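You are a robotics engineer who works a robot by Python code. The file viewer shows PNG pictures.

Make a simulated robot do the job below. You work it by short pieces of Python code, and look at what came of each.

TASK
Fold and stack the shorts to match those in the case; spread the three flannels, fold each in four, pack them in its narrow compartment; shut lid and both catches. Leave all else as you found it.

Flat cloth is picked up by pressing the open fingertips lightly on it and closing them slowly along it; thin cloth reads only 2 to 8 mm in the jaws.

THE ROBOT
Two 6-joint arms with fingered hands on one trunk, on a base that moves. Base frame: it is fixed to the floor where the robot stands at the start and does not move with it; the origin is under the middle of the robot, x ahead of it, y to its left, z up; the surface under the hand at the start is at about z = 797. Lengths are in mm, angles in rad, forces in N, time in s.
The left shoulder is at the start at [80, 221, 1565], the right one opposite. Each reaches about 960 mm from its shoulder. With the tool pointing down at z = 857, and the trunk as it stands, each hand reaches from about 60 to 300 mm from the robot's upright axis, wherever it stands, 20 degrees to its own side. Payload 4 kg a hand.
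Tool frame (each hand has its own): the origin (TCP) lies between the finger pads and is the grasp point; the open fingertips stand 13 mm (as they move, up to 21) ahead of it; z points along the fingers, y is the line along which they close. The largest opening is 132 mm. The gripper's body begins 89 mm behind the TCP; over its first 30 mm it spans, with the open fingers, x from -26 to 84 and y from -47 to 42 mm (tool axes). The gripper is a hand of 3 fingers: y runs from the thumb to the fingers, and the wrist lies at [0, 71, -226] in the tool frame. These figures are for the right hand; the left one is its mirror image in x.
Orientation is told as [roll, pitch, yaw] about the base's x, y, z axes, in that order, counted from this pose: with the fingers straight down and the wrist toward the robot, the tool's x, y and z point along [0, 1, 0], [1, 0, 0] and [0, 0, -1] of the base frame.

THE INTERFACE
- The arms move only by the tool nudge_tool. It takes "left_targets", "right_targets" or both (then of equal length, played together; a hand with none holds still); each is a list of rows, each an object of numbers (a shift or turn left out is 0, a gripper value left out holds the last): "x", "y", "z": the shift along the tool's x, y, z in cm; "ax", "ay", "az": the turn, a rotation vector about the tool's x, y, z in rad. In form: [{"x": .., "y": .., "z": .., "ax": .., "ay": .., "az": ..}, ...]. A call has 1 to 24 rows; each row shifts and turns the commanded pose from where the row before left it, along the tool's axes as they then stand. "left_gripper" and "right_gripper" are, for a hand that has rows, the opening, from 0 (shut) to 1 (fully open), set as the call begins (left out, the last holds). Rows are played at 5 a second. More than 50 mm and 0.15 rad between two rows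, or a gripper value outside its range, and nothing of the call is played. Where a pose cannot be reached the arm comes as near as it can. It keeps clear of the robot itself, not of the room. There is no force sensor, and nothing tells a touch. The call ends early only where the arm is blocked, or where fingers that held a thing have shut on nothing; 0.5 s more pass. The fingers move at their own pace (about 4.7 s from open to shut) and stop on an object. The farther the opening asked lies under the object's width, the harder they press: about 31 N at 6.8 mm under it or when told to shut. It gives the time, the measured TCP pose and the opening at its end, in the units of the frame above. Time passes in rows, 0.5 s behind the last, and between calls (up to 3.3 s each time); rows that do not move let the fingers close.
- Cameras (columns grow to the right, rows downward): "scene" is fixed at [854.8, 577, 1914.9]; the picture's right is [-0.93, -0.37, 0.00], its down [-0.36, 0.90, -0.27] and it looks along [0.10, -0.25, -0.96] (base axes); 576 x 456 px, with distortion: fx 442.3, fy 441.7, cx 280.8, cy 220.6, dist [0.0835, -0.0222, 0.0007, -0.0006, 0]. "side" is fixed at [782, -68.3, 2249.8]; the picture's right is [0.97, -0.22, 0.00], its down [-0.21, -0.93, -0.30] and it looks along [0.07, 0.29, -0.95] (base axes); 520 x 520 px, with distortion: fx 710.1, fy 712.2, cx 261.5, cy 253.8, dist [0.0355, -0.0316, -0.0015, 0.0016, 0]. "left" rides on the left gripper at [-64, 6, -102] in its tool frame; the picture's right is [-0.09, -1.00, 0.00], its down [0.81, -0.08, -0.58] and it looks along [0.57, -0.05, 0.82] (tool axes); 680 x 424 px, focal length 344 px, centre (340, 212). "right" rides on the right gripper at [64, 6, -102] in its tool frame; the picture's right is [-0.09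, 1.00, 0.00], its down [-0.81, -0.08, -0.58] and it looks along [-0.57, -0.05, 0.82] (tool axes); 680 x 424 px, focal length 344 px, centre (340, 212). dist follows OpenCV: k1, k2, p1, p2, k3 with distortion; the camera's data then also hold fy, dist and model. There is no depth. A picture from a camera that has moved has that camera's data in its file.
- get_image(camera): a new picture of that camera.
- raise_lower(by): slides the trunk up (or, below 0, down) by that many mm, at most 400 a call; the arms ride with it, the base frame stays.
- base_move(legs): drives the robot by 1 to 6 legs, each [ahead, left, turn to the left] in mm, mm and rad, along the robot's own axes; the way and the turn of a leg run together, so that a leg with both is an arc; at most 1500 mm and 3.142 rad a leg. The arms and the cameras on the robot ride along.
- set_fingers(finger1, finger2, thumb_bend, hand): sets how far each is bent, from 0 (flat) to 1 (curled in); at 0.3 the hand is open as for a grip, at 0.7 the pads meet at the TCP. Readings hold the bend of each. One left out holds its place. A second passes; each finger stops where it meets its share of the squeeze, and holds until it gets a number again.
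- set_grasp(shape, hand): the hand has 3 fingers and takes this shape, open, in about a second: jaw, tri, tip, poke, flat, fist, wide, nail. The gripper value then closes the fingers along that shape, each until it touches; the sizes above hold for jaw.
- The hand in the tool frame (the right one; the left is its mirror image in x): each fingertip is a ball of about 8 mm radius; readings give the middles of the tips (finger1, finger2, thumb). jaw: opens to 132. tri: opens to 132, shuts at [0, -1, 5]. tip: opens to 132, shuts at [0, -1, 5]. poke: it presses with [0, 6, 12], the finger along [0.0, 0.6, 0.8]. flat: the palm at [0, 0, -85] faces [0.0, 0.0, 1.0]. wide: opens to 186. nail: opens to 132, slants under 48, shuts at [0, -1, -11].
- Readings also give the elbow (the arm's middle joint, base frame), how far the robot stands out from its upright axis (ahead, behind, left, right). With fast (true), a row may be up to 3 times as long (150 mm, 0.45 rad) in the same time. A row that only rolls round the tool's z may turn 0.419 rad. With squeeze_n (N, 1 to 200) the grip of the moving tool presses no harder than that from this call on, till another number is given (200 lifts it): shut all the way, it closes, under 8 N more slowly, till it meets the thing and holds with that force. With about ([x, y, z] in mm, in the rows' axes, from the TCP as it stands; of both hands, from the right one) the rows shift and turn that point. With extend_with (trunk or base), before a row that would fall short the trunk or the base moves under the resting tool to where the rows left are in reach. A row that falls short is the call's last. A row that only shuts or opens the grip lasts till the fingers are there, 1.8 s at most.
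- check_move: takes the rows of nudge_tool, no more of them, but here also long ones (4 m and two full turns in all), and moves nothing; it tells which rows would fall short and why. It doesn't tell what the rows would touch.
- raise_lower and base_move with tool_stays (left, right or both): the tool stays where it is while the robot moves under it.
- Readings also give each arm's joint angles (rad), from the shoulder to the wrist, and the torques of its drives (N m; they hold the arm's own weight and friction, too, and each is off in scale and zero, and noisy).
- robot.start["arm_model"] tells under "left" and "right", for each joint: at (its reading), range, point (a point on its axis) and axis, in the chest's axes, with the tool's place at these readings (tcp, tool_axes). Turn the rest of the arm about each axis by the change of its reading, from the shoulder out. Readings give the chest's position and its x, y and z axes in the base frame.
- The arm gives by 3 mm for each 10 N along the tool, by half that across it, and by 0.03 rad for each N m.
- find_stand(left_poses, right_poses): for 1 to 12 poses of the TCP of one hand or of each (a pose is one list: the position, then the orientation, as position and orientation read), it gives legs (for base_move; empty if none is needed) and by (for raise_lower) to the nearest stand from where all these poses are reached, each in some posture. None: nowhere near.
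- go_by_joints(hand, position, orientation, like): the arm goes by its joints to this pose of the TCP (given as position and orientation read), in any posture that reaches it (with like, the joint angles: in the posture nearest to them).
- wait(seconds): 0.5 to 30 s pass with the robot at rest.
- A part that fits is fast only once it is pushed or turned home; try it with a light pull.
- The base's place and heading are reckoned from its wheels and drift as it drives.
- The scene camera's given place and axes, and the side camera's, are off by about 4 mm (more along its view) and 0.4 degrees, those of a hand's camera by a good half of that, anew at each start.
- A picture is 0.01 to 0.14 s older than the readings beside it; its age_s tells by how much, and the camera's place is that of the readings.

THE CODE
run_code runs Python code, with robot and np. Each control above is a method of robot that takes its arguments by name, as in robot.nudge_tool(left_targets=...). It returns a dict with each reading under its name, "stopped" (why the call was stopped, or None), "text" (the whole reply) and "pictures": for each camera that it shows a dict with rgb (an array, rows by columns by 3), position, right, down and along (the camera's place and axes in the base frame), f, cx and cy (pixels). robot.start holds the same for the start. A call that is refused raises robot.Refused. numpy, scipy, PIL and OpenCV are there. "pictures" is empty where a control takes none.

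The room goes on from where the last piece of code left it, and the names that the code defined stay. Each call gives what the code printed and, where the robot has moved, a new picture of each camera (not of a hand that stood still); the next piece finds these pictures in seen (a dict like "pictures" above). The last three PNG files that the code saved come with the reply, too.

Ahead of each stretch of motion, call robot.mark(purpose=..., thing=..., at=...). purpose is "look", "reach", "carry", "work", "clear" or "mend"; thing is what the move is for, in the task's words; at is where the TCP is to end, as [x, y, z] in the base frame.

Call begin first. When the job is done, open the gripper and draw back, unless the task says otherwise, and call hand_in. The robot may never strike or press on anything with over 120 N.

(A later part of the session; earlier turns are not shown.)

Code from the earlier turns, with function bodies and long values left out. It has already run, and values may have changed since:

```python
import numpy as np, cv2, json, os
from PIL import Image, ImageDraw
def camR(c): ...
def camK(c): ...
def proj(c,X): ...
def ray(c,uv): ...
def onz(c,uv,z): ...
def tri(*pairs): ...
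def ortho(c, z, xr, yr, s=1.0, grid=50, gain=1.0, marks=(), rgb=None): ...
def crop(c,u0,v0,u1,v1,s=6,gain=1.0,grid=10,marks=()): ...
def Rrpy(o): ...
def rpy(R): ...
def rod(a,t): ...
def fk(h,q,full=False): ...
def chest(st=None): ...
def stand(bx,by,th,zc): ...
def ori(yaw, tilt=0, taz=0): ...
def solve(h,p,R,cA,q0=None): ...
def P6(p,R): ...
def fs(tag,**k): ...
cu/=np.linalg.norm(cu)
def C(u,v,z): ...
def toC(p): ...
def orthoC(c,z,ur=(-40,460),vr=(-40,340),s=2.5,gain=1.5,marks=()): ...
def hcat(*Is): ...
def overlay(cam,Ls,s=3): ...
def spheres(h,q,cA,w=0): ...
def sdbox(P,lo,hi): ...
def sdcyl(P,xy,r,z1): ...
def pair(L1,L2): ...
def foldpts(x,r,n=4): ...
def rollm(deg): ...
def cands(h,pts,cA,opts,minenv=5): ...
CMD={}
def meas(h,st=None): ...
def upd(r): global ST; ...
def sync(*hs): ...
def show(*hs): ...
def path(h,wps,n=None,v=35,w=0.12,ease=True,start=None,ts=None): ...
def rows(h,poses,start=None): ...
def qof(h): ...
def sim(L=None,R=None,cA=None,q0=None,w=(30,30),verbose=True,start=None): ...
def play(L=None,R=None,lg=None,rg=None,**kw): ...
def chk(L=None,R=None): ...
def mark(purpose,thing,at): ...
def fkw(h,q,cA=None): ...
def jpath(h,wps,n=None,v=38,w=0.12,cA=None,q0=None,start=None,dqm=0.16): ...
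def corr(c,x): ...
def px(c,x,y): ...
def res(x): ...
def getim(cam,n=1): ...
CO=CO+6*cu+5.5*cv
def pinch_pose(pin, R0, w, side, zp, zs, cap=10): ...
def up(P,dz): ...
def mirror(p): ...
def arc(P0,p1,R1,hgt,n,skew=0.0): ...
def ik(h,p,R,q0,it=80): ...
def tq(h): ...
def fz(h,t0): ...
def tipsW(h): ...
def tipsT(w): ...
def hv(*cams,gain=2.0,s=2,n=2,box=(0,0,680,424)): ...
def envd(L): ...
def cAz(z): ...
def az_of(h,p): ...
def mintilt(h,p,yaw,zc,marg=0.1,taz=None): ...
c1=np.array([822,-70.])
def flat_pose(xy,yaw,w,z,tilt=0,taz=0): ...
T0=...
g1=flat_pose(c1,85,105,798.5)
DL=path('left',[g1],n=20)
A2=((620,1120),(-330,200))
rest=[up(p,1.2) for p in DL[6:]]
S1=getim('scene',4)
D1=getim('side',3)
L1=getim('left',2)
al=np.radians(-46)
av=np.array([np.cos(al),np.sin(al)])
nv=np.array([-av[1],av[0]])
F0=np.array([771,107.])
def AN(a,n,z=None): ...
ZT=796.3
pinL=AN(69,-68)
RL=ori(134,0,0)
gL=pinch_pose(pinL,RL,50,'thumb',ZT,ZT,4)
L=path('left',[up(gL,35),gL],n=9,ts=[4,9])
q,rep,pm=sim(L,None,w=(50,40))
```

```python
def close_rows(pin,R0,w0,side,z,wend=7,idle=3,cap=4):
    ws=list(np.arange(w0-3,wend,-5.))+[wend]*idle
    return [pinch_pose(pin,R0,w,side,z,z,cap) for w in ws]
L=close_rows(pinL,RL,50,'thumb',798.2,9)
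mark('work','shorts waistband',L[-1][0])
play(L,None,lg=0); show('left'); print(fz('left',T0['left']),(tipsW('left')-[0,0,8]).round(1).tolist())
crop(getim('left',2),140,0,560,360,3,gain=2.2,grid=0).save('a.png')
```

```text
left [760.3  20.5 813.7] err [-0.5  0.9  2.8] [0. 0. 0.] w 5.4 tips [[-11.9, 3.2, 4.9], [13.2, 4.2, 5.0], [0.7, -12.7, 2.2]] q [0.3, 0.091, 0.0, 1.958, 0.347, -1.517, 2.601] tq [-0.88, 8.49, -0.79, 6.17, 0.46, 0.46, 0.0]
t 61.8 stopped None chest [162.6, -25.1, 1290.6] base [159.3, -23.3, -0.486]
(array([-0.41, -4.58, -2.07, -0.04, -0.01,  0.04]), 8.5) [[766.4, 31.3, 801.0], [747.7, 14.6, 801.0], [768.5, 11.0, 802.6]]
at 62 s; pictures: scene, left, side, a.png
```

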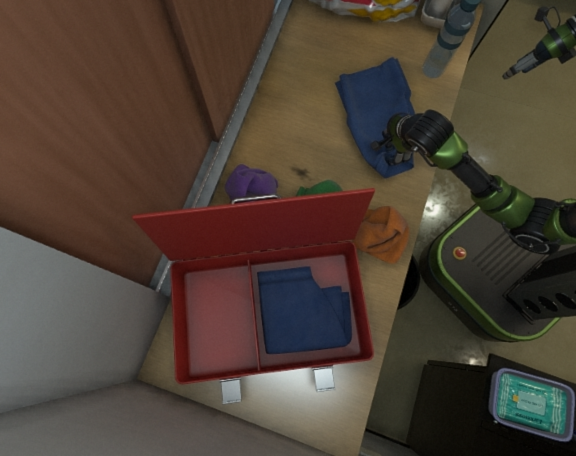

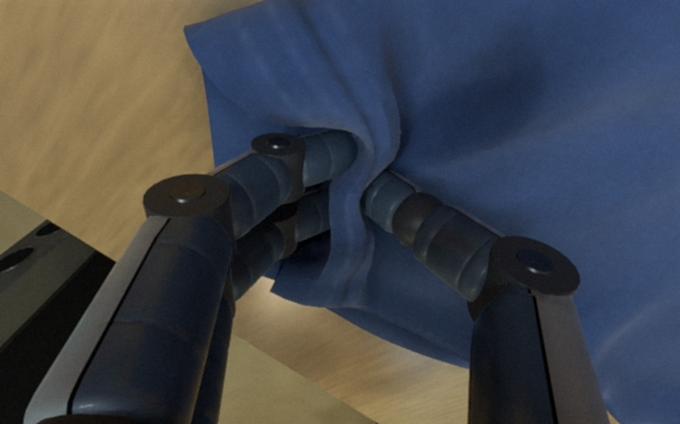

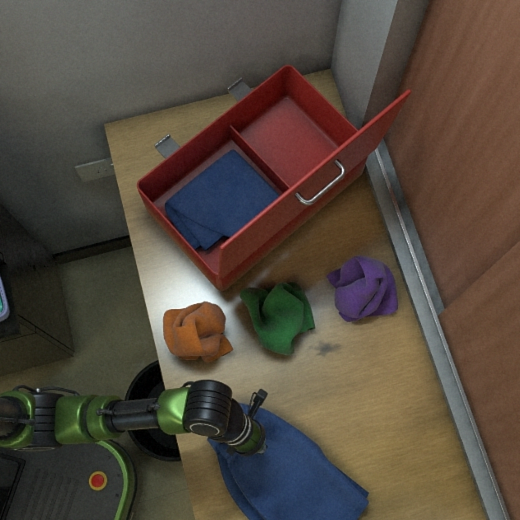

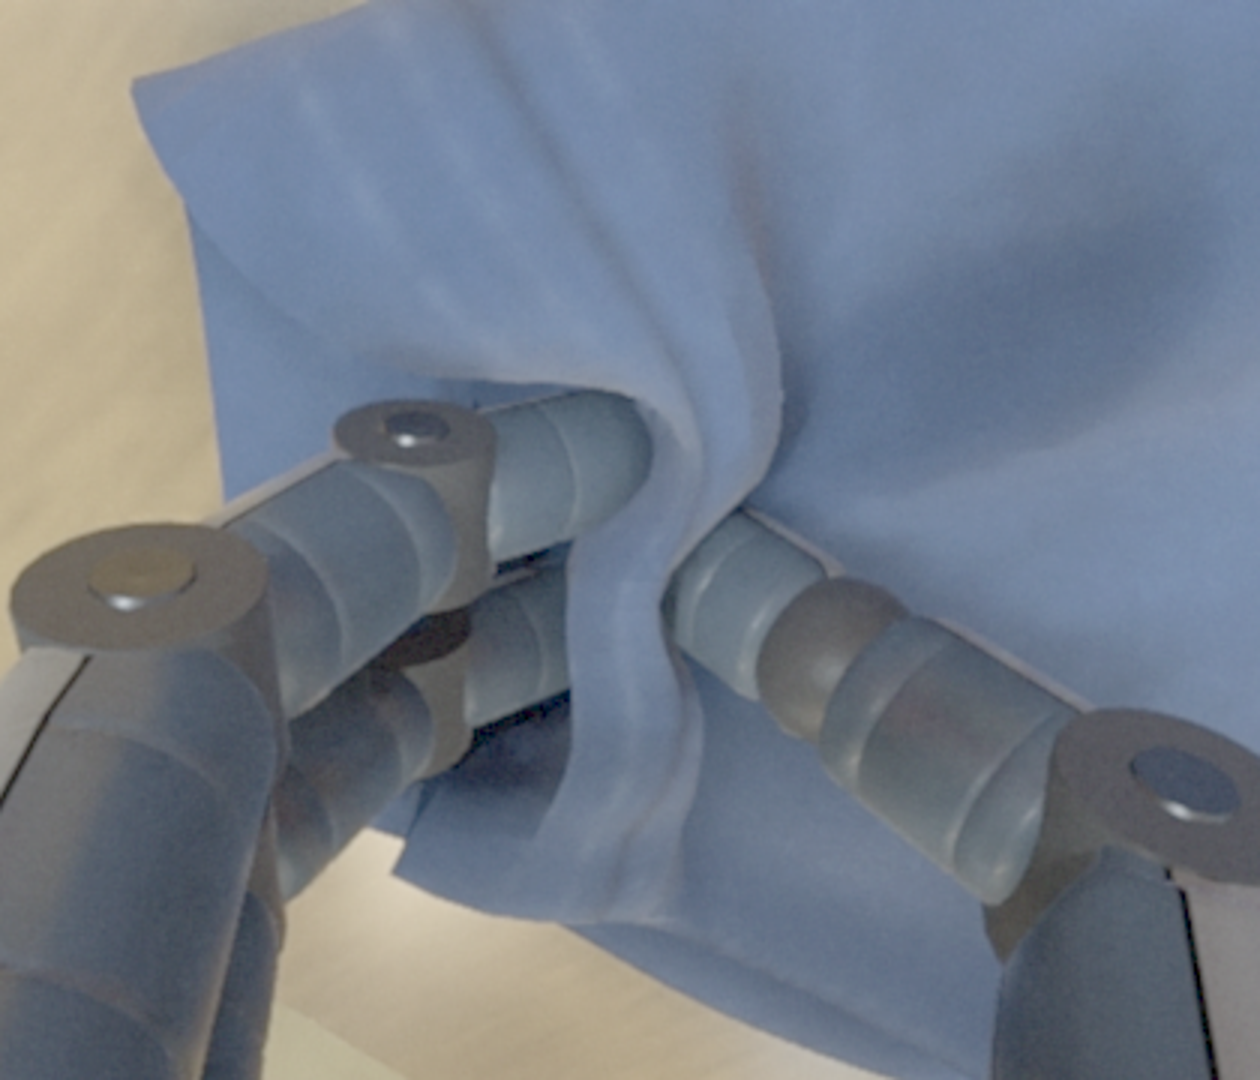

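```python
p0=CMD['left'][0].copy()
L=path('left',[(p0+np.r_[8*av,62],CMD['left'][1])],n=5)
mark('work','shorts waistband',AN(335,-70,840))
play(L); show('left')
S1=getim('scene',5); D1=getim('side',4); R1=getim('right',2)
hcat(crop(S1,325,50,445,195,6,gain=2,grid=0),crop(D1,185,385,330,520,6,gain=1.8,grid=0)).save('a.png')
crop(R1,0,0,340,212,3,gain=2.3,grid=0).save('b.png')
```

```text
left [765.7  14.1 873.1] err [-0.7  0.2  0.2] [0.001 0.004 0.   ] w 5.8 tips [[-11.5, 1.5, 4.9], [11.8, 3.7, 4.2], [0.7, -12.7, 2.2]] q [0.288, 0.178, 0.0, 2.04, 0.342, -1.676, 2.67] tq [-0.76, 12.8, -0.73, 8.07, 0.39, 0.5, -0.02]
t 63.6 stopped None chest [163.6, -25.3, 1290.6] base [159.4, -23.3, -0.486]
at 64 s; pictures: scene, left, side, a.png, b.png
```

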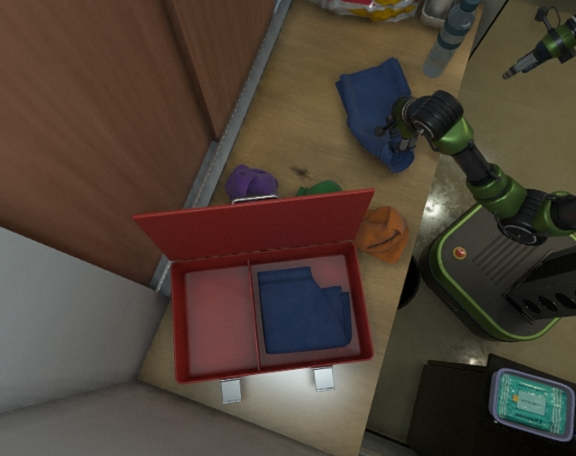

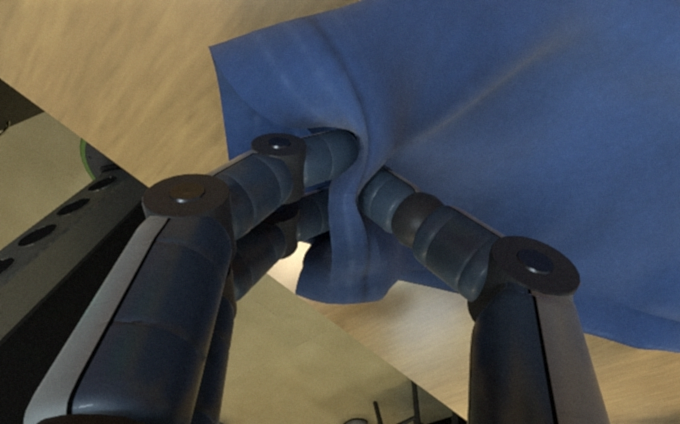

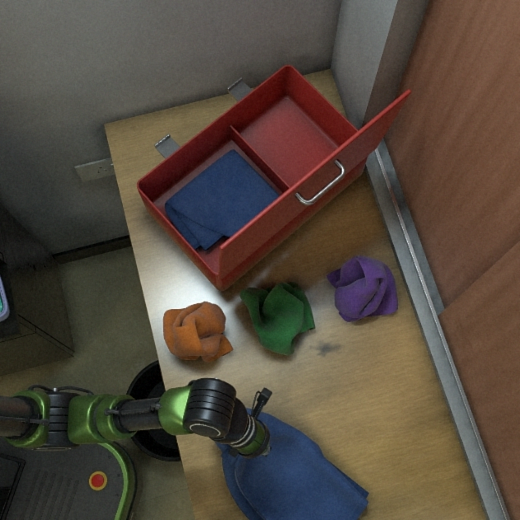

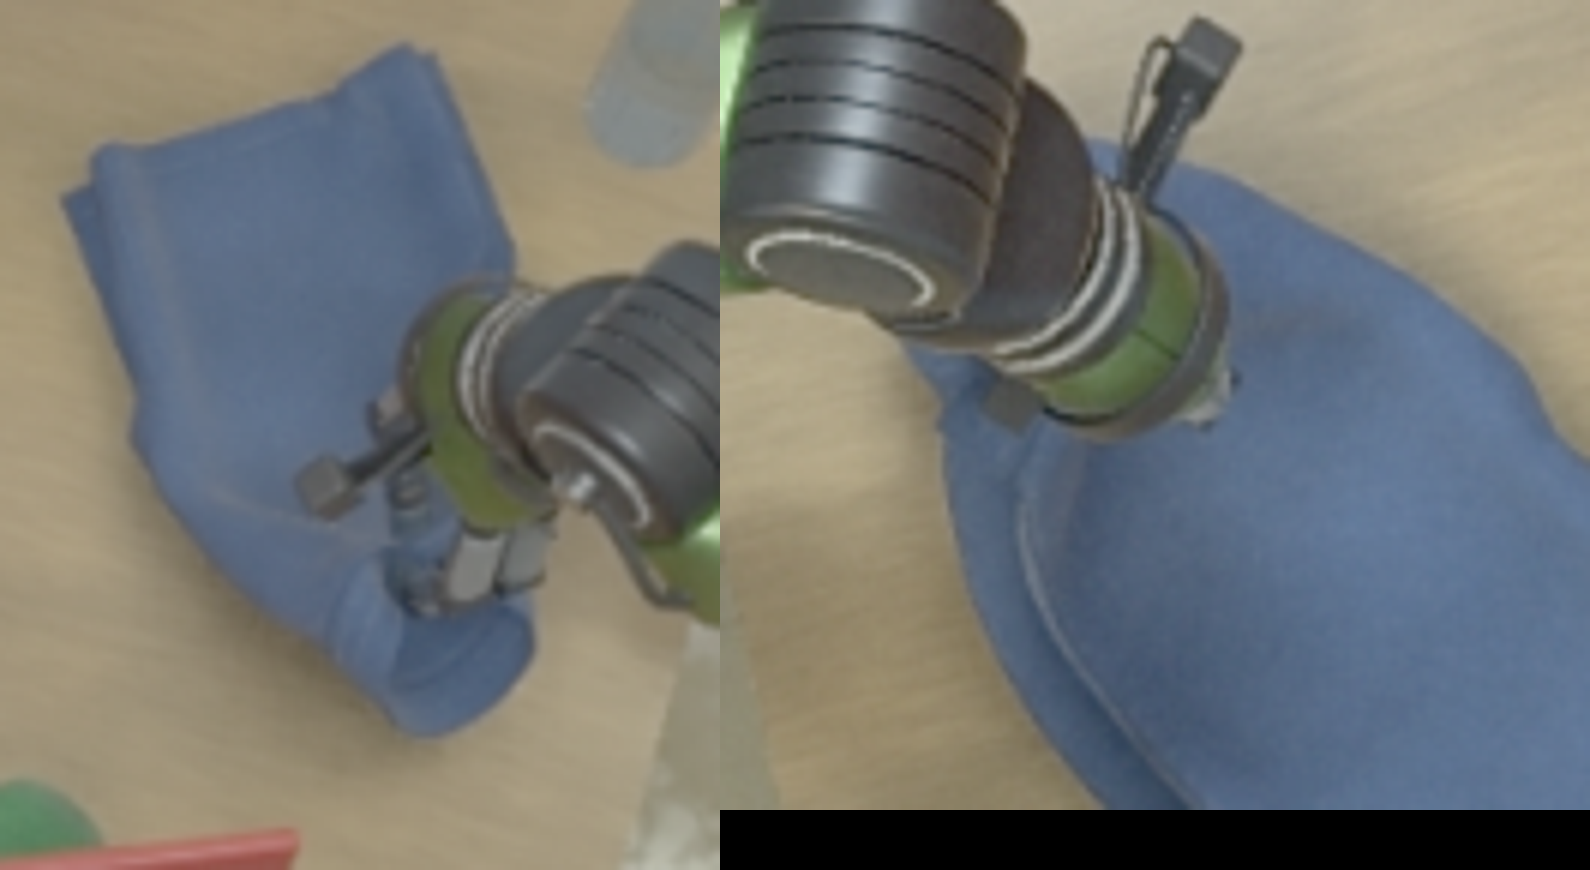

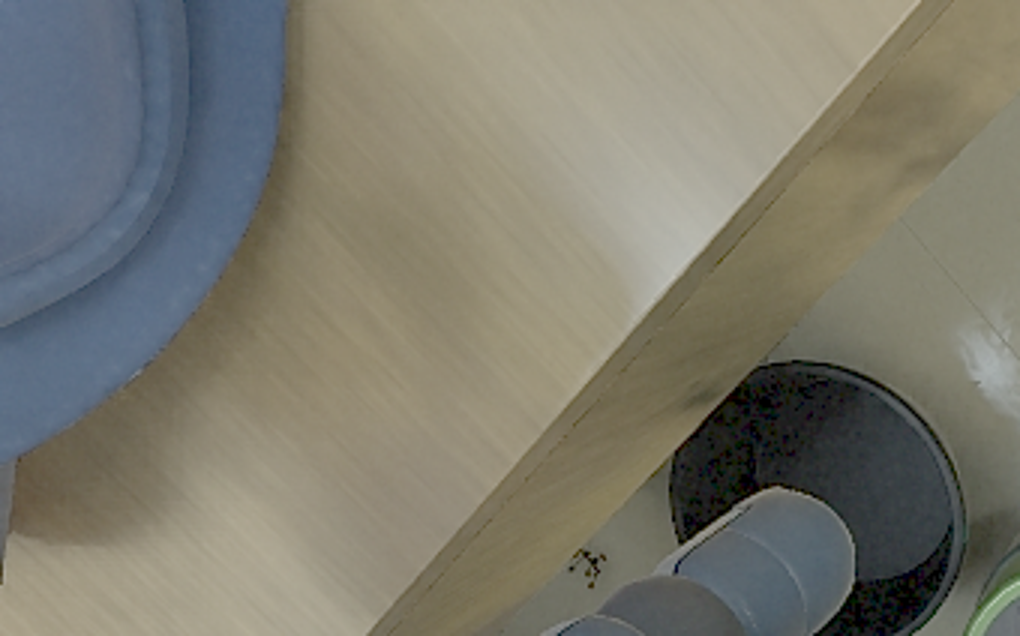

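```python
def Rb(t): return ori(134,t,134)
wps=[(AN(95,-66,912),Rb(0)),(AN(150,-66,938),Rb(2)),(AN(205,-66,942),Rb(6)),(AN(260,-66,922),Rb(11)),(AN(298,-66,888),Rb(14))]
L=path('left',wps,n=16); q,rep,pm=sim(L,None,w=(6,40))
if rep['left']['err']<1e-3: play(L); show('left')
S1=getim('scene',5); D1=getim('side',4); L1=getim('left',2)
hcat(crop(S1,315,40,445,185,6,gain=2,grid=0),crop(D1,200,385,380,520,5,gain=1.8,grid=0)).save('a.png')
```

```text
left n 16 {'err': 0.0, 'marg': 0.208, 'env': (131, 'heapo', 0), 'dq': 0.12, 'step': 19.966, 'rot': 0.029, 'sing': 1.412} q [ 0.05  0.85  0.99  0.16 -1.41  2.79]
arm gap (157, 14)
left [ 930.5 -153.   886.9] err [-0.   0.2 -1.1] [-0.002  0.002  0.003] w 5.8 tips [[-11.5, 1.5, 4.9], [12.2, 4.5, 5.2], [-1.0, -12.2, 0.7]] q [0.047, 0.841, 0.0, 1.004, 0.159, -1.417, 2.791] tq [-0.29, 23.14, -0.74, 8.87, 0.36, 0.58, -0.09]
t 67.2 stopped None chest [164.6, -26.0, 1290.6] base [159.3, -23.3, -0.486]
at 67 s; pictures: scene, left, side, a.png
```

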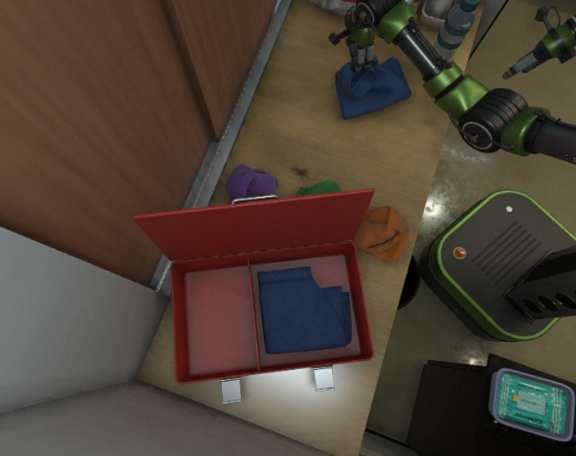

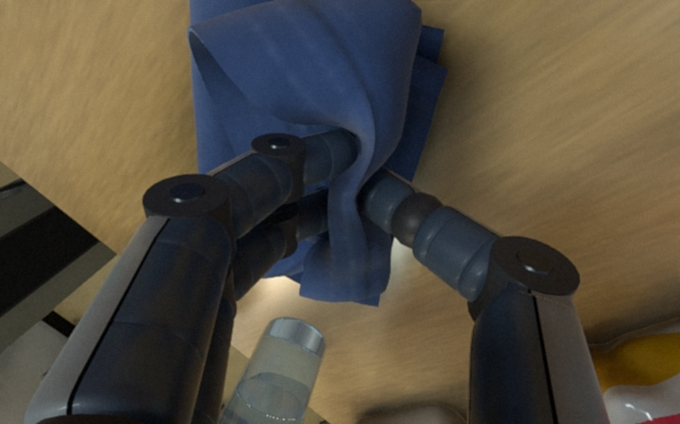

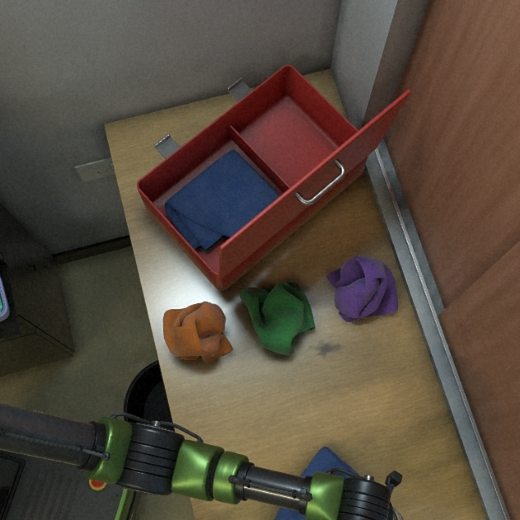

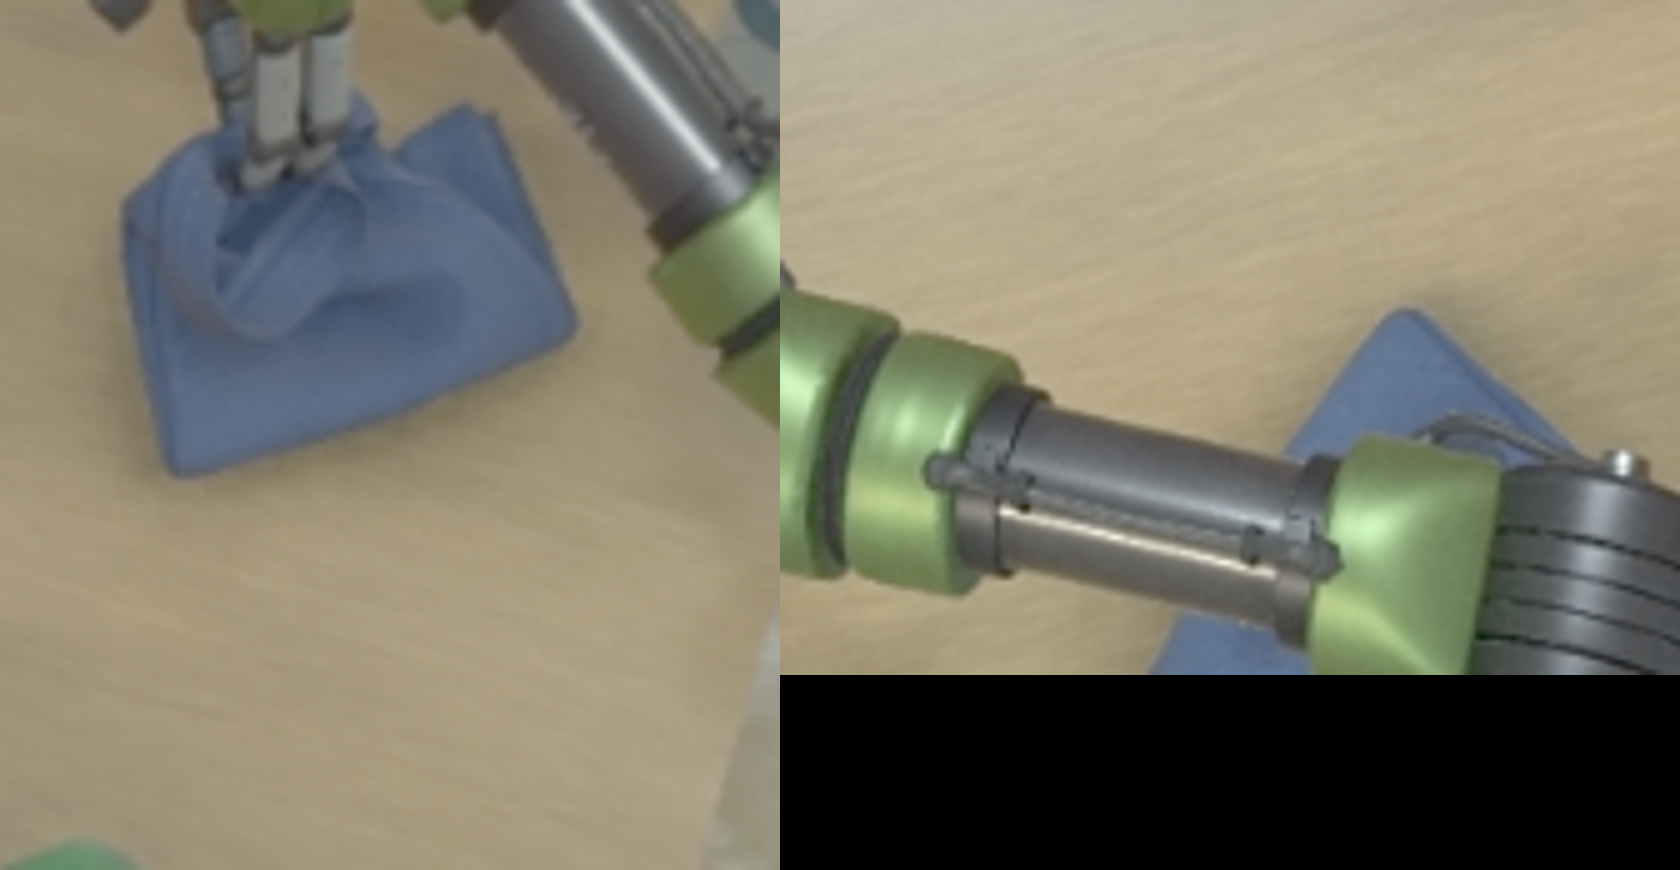

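```python
def toAN(p): d=np.array(p[:2])-F0; return np.round([d@av,d@nv],0)
def orthoF(c,z,O,e1,r1,r2,s=2.5,gain=1.9,marks=(),grid=20):
    e1=np.r_[e1[:2],0]; e2=np.array([-e1[1],e1[0],0]); O=np.r_[O[:2],0]
    us=np.arange(r1[1],r1[0],-1/s); vs=np.arange(r2[1],r2[0],-1/s); V,U=np.meshgrid(vs,us)
    uv=proj(c,O+U[...,None]*e1+V[...,None]*e2+np.array([0,0,z])).astype(np.float32)
    im=cv2.remap(c['rgb'].astype(np.float32),uv[...,0],uv[...,1],cv2.INTER_CUBIC); im=(255*(np.clip(im,0,255)/255)**(1/gain)).astype(np.uint8)
    I=Image.fromarray(im); d=ImageDraw.Draw(I,'RGBA')
    for u in range(-(-r1[0]//grid)*grid,r1[1],grid): d.line([(0,(r1[1]-u)*s),(I.size[0],(r1[1]-u)*s)],fill=(255,255,255,30)); d.text((2,(r1[1]-u)*s),str(u),fill=(255,255,0,255))
    for v in range(-(-r2[0]//grid)*grid,r2[1],grid): d.line([((r2[1]-v)*s,0),((r2[1]-v)*s,I.size[1])],fill=(255,255,255,30)); d.text(((r2[1]-v)*s+2,2),str(v),fill=(255,255,0,255))
    for m in marks:
        x,y=(r2[1]-m[1])*s,(r1[1]-m[0])*s; d.ellipse([x-3,y-3,x+3,y+3],outline=(255,0,255,255))
    return I
hcat(orthoF(S1,808,F0,av,(140,420),(-250,40)),orthoF(L1,808,F0,av,(140,420),(-250,40))).save('a.png')
print(toAN(tri((S1,(345,119)),(D1,(325,446.5)))[0]),tri((S1,(345,119)),(D1,(325,446.5))))
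```

```text
[205.   4.] (array([916. , -37.9, 805.5]), [2.7, 2.7])
at 67 s; pictures: a.png
```

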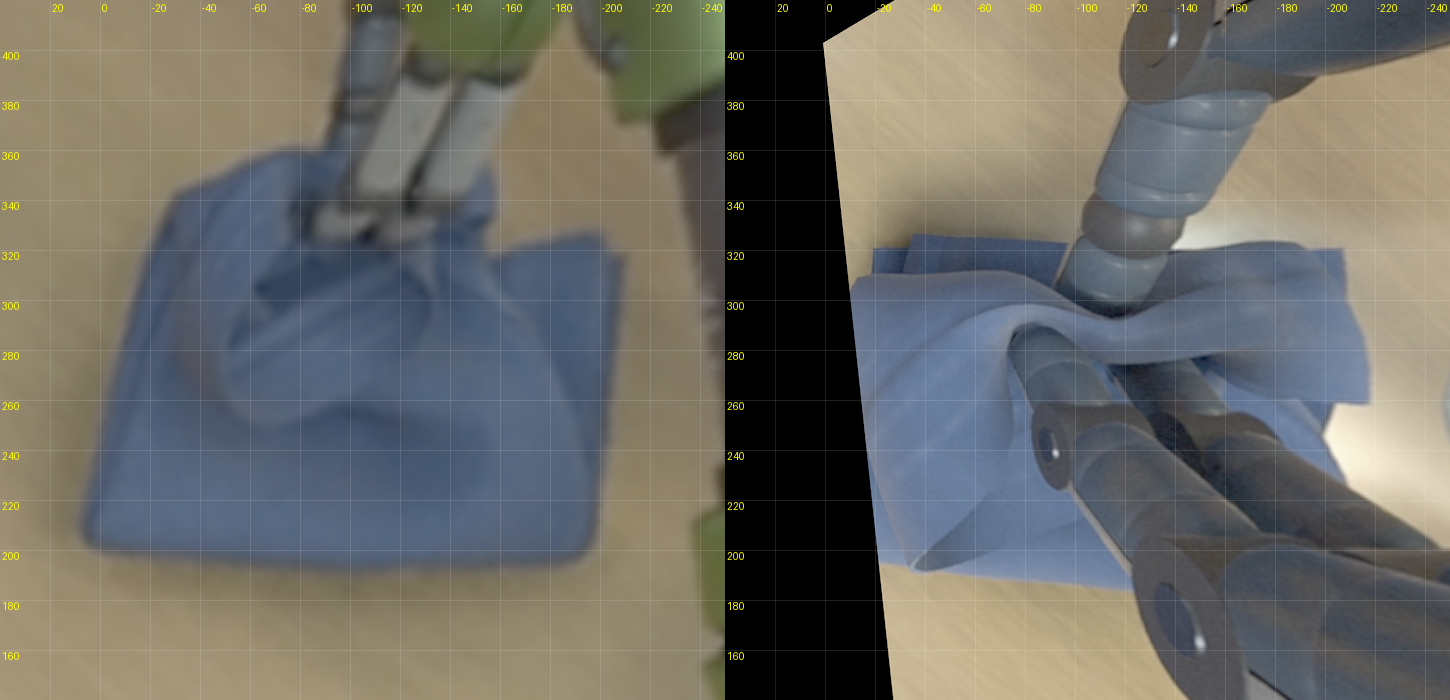

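```python
dL=path('left',[(AN(315,-66,850),Rb(14))],n=5); q,rep,pm=sim(dL,None,w=(6,40))
oL=path('left',[(AN(336,-66,848),Rb(10)),(AN(375,-66,842),Rb(2)),(AN(398,-66,842),Rb(-3)),(AN(395,-66,895),Rb(-3))],n=19,start=dL[-1],ts=[6,12,15,19],ease=False)
q,rep2,pm=sim(oL,None,q0=q,w=(40,40),start={'left':dL[-1]})
if max(rep['left']['err'],rep2['left']['err'])<1e-3:
    mark('work','shorts waistband',dL[-1][0]); play(dL)
    mark('clear','shorts',oL[-1][0]); play(oL,lg=42); show('left')
S1=getim('scene',5); L1=getim('left',2)
hcat(orthoF(S1,812,F0,av,(140,440),(-250,40)),orthoF(L1,812,F0,av,(140,440),(-250,40))).save('a.png')
```

```text
left n 5 {'err': 0.0, 'marg': 0.216, 'env': (127, 'bag', 4), 'dq': 0.066, 'step': 12.809, 'rot': 0.0, 'sing': 1.256} q [ 0.04  0.9   0.78  0.16 -1.26  2.77]
arm gap (156, 0)
left n 19 {'err': 0.0, 'marg': 0.232, 'env': (86, 'bag', 14), 'dq': 0.075, 'step': 20.068, 'rot': 0.029, 'sing': 0.831} q [ 0.03  0.96  0.76  0.28 -1.01  2.73]
arm gap (157, 0)
left [ 997.8 -222.6  893.2] err [-0.1  0.4 -1.8] [0.007 0.004 0.001] w 42.5 tips [[-12.2, 29.2, 4.3], [12.2, 29.0, 5.1], [0.2, -29.9, 3.9]] q [0.03, 0.955, 0.0, 0.763, 0.271, -1.018, 2.738] tq [0.13, 25.05, -1.0, 9.04, 0.4, 0.62, -0.01]
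t 72.8 stopped None chest [164.5, -26.1, 1290.6] base [159.4, -23.3, -0.486]
at 73 s; pictures: scene, left, side, a.png
```

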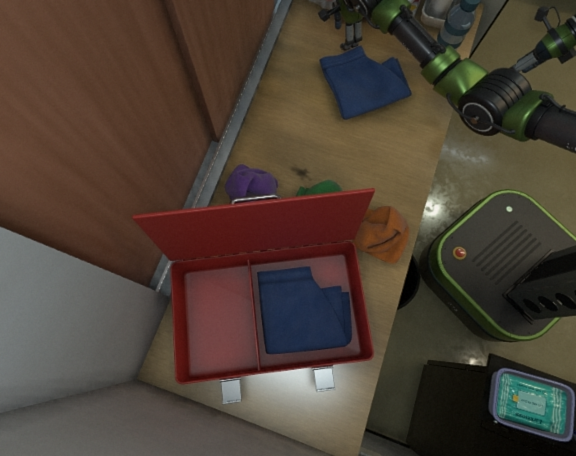

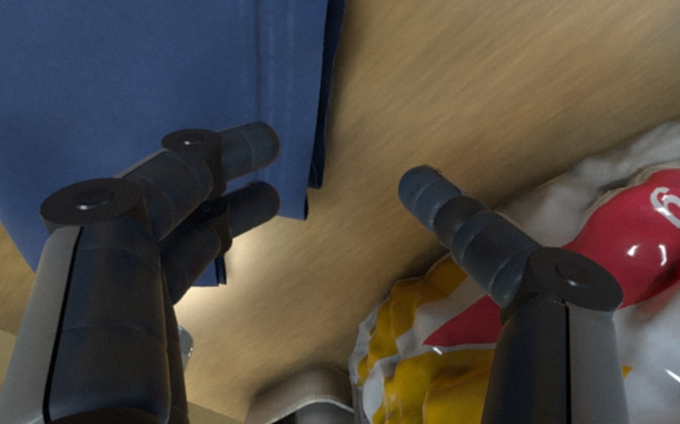

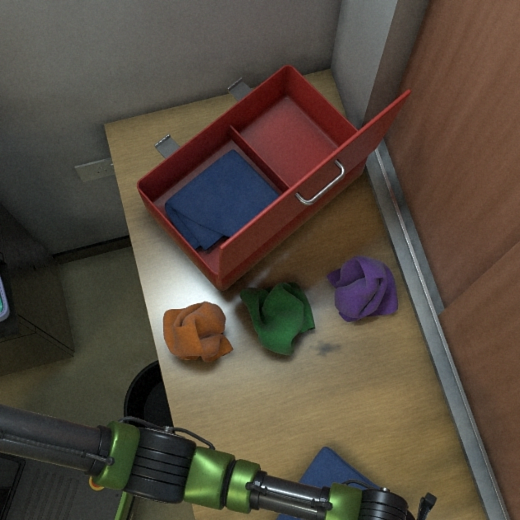

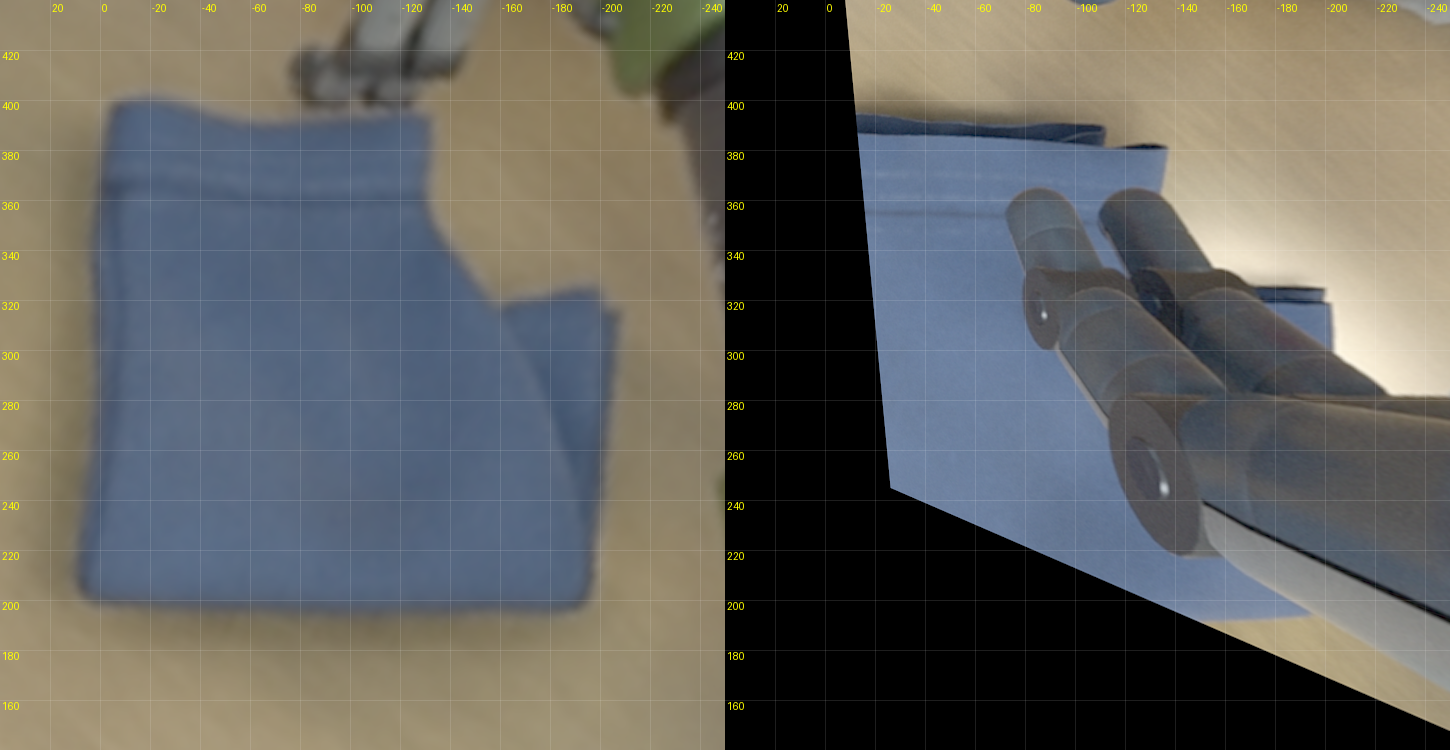

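```python
S1=getim('scene',6)
orthoF(S1,824,CO,cu,(-30,450),(-30,330),s=2.2).save('a.png')
def mintilt(h,p,yaw,zc,marg=0.08,taz=None):
    a=az_of(h,p)[0] if taz is None else taz
    for t in range(0,45,5):
        q,e,m=solve(h,p,ori(yaw,t,a),cAz(zc))
        if e<1e-3 and m>marg and q[2]>0.35 and q[4]<0: return t
    return None
Z=(1290,1350,1400,1450,1500)
print(Z)
for name,p,yaws in (('pick',AN(230,-92,811),(134,)),('lift',[860,-110,1020],(134,)),('mid',[740,120,1050],(134,155)),('pass',C(-85,-10,1060),(134,160,180)),('rise',C(-70,120,1110),(150,175,195)),('in',C(30,125,1110),(118,150,180)),('over',C(134,90,1100),(118.5,135)),('touch',C(134,60,990),(118.5,)),('end',C(134,182,845),(118.5,))):
    for y in yaws: print(name,np.round(p),np.round(az_of('left',p)),y,[mintilt('left',p,y,z) for z in Z])
```

```text
(1290, 1350, 1400, 1450, 1500)
pick [ 865. -122.  811.] [-26. 586.] 134 [0, 0, 0, 0, 0]
lift [ 860 -110 1020] [-25. 577.] 134 [0, 0, 0, 0, 0]
mid [ 740  120 1050] [ -2. 403.] 134 [None, 10, 0, 0, 0]
mid [ 740  120 1050] [ -2. 403.] 155 [None, 5, 0, 0, 0]
pass [ 715.  263. 1060.] [ 19. 400.] 134 [None, None, 15, 5, 0]
pass [ 715.  263. 1060.] [ 19. 400.] 160 [None, 10, 0, 0, 0]
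pass [ 715.  263. 1060.] [ 19. 400.] 180 [None, 5, 0, 0, 0]
rise [ 666.  385. 1110.] [ 37. 415.] 150 [None, None, 25, 15, 5]
rise [ 666.  385. 1110.] [ 37. 415.] 175 [None, None, 10, 0, 0]
rise [ 666.  385. 1110.] [ 37. 415.] 195 [None, None, 5, 0, 0]
in [ 751.  437. 1110.] [ 36. 514.] 118 [None, None, 40, 35, 25]
in [ 751.  437. 1110.] [ 36. 514.] 150 [30, 20, 15, 5, 0]
in [ 751.  437. 1110.] [ 36. 514.] 180 [15, 5, 0, 0, 0]
over [ 860.  456. 1100.] [ 32. 614.] 118.5 [40, 30, 25, 15, 0]
over [ 860.  456. 1100.] [ 32. 614.] 135 [25, 15, 5, 0, 0]
touch [874. 429. 990.] [ 29. 613.] 118.5 [20, 10, 0, 0, 0]
end [816. 537. 845.] [ 40. 626.] 118.5 [0, 0, 5, 10, 20]
at 73 s; pictures: a.png
```

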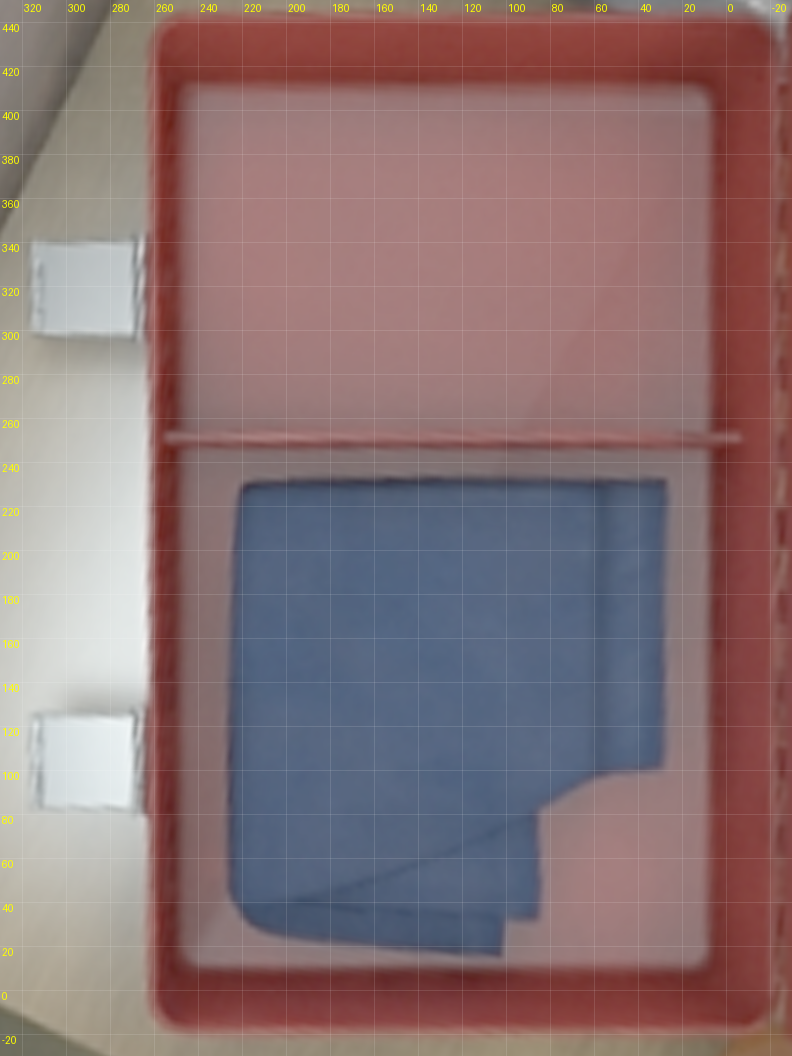

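```python
sync('left')
pinL=AN(260,-92); RL=ori(134,0,0)
gL=pinch_pose(pinL,RL,58,'thumb',800.5,797,4)
L=path('left',[(AN(290,-85,885),ori(134,0,0)),up(gL,45),gL],n=14,ts=[5,9,14]); q,rep,pm=sim(L,None,w=(58,40))
mark('reach','folded shorts',gL[0])
if rep['left']['err']<1e-3:
    play(L,lg=58); show('left'); print((tipsW('left')-[0,0,8]).round(1).tolist())
```

```text
left n 14 {'err': 0.0, 'marg': 0.21, 'env': (91, 'bag', 0), 'dq': 0.148, 'step': 26.716, 'rot': 0.01, 'sing': 1.059} q [ 0.1   0.38  1.54  0.28 -1.25  2.73]
arm gap (153, 2)
left [ 859.6 -117.5  815.3] err [ 0.6 -1.   3.9] [-0.009 -0.006  0.003] w 56.9 tips [[-12.5, 36.8, 5.1], [12.2, 37.4, 4.6], [0.2, -36.8, 3.2]] q [0.096, 0.377, 0.0, 1.548, 0.284, -1.248, 2.738] tq [0.02, 12.4, -0.96, 6.13, 0.26, 0.13, -0.12]
t 76.4 stopped None chest [162.7, -25.4, 1290.7] base [159.3, -23.3, -0.486]
[[843.0, -82.5, 801.0], [824.9, -99.3, 801.5], [885.2, -144.1, 805.3]]
at 76 s; pictures: scene, left, side
```

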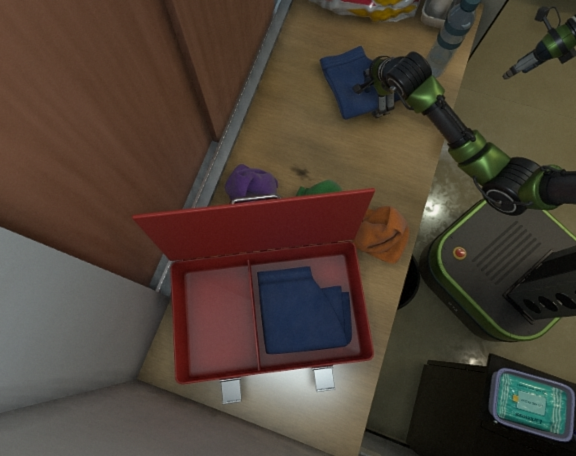

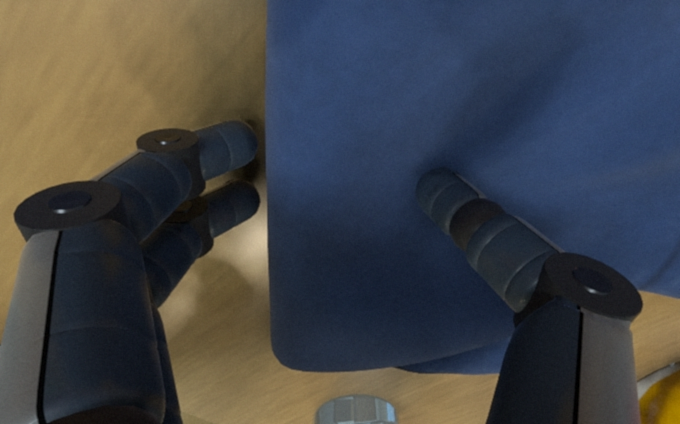

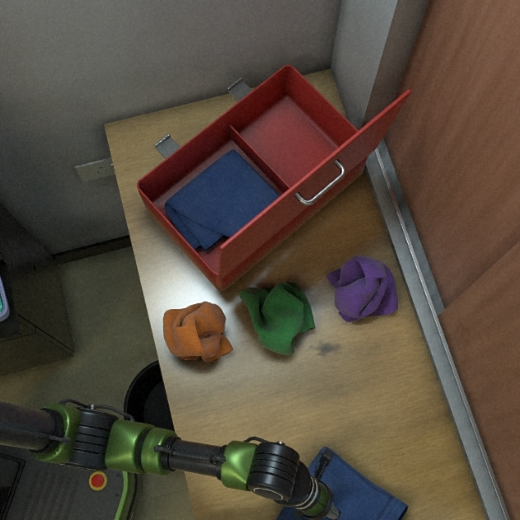

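```python
ws=list(np.arange(55,12,-5.))+[12]*4
L=[pinch_pose(pinL,RL,w,'thumb',802.5,797,12) for w in ws]
q,rep,pm=sim(L,None,w=(30,40))
mark('work','folded shorts',L[-1][0])
play(L,None,lg=0); show('left'); print((tipsW('left')-[0,0,8]).round(1).tolist())
S1=getim('scene',4); crop(S1,305,30,435,140,8,gain=2,grid=0).save('a.png')
```

```text
left n 13 {'err': 0.0, 'marg': 0.276, 'env': (92, 'table', 9), 'dq': 0.022, 'step': 2.488, 'rot': 0.031, 'sing': 1.134} q [ 0.1   0.38  1.52  0.33 -1.13  2.71]
arm gap (175, 3)
left [ 875.  -133.8  814.3] err [ 0.2 -0.9  1.9] [-0.005 -0.002  0.002] w 15.8 tips [[-12.4, 10.3, 3.4], [12.2, 8.7, 3.8], [0.0, -14.8, 0.9]] q [0.094, 0.374, 0.0, 1.527, 0.33, -1.134, 2.714] tq [-0.64, 15.07, -0.99, 7.18, 0.4, 0.53, -0.03]
t 79.7 stopped None chest [163.2, -25.5, 1290.6] base [159.4, -23.3, -0.486]
[[877.1, -118.2, 801.6], [860.6, -136.5, 801.4], [885.3, -144.4, 807.3]]
at 80 s; pictures: scene, left, side, a.png
```

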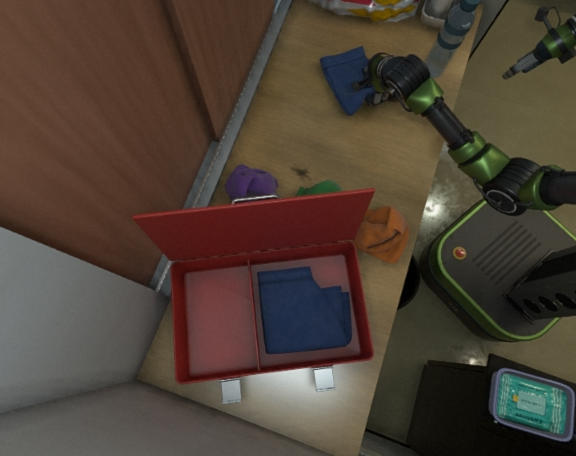

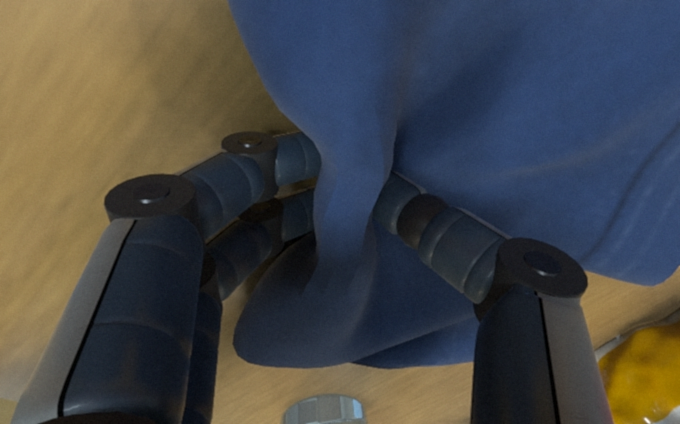

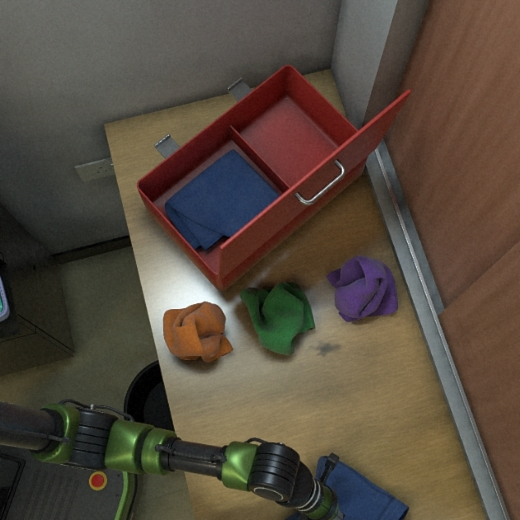

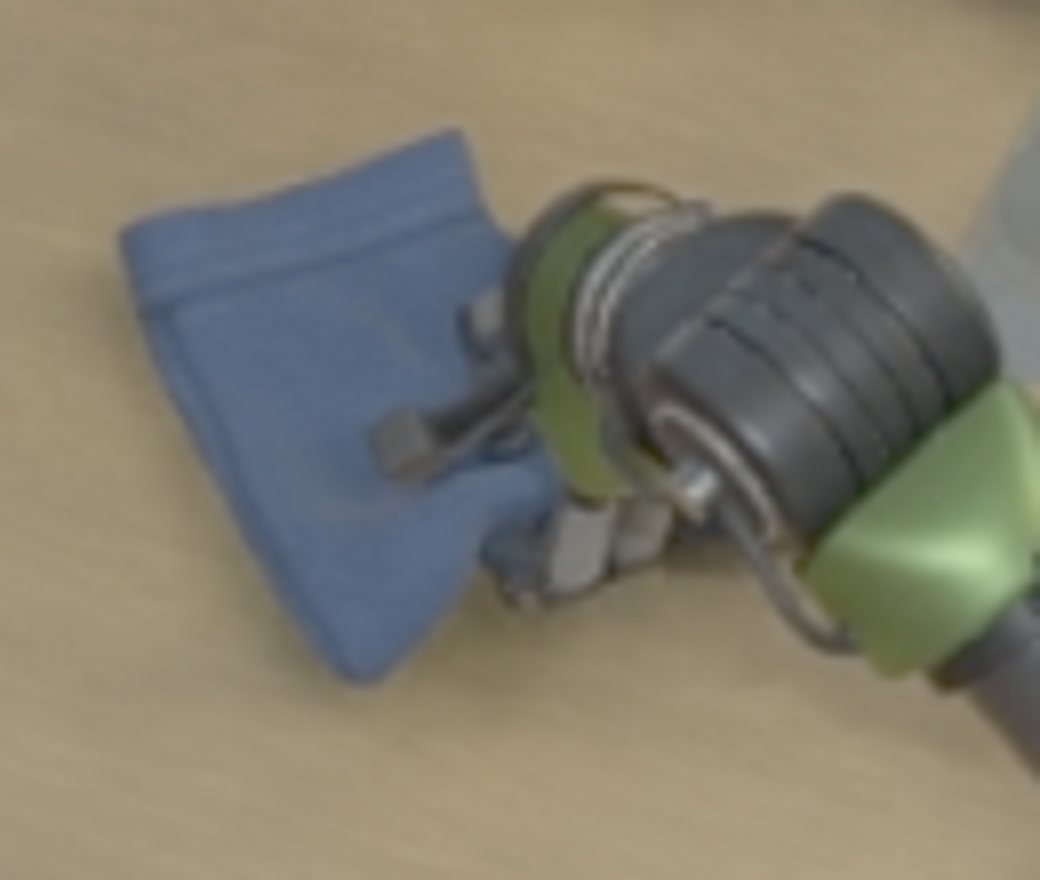

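```python
GRIP=CMD['left']; print(toAN(GRIP[0]),np.degrees(rpy(GRIP[1])))
L=path('left',[(GRIP[0]+np.r_[12*av,80],GRIP[1])],n=7)
mark('carry','folded shorts',C(134,182,845))
play(L)
r=robot.raise_lower(by=140); upd(r); sync(); show()
S1=getim('scene',4); D1=getim('side',4); R1=getim('right',2)
hcat(crop(S1,305,0,445,140,6,gain=2,grid=0),crop(D1,240,400,420,520,5,gain=1.8,grid=0)).save('a.png')
```

```text
[245. -92.] [  0.     7.25 134.  ]
left [ 884.4 -142.3 1031.4] err [0. 0. 0.] [0. 0. 0.] w 15.5 tips [[-12.4, 10.3, 3.4], [12.4, 8.1, 3.9], [0.0, -14.8, 0.9]] q [0.086, 0.469, 0.0, 1.62, 0.3, -1.314, 2.784] tq [-0.06, 19.04, -0.86, 9.77, 0.53, 0.83, -0.01]
right [ 561.3 -245.8 1073.5] err [0. 0. 0.] [0. 0. 0.] w 39.2 tips [[12.9, 27.8, 4.9], [-12.4, 27.8, 5.9], [-0.3, -29.5, 3.8]] q [-0.351, 0.093, 0.0, 2.292, 0.648, -1.709, 2.29] tq [-0.2, 9.68, 0.03, 1.9, 0.05, 0.49, 0.04]
t 84.0 stopped None chest [165.0, -26.0, 1429.3] base [159.3, -23.3, -0.486]
at 86 s; pictures: scene, right, left, side, a.png
```

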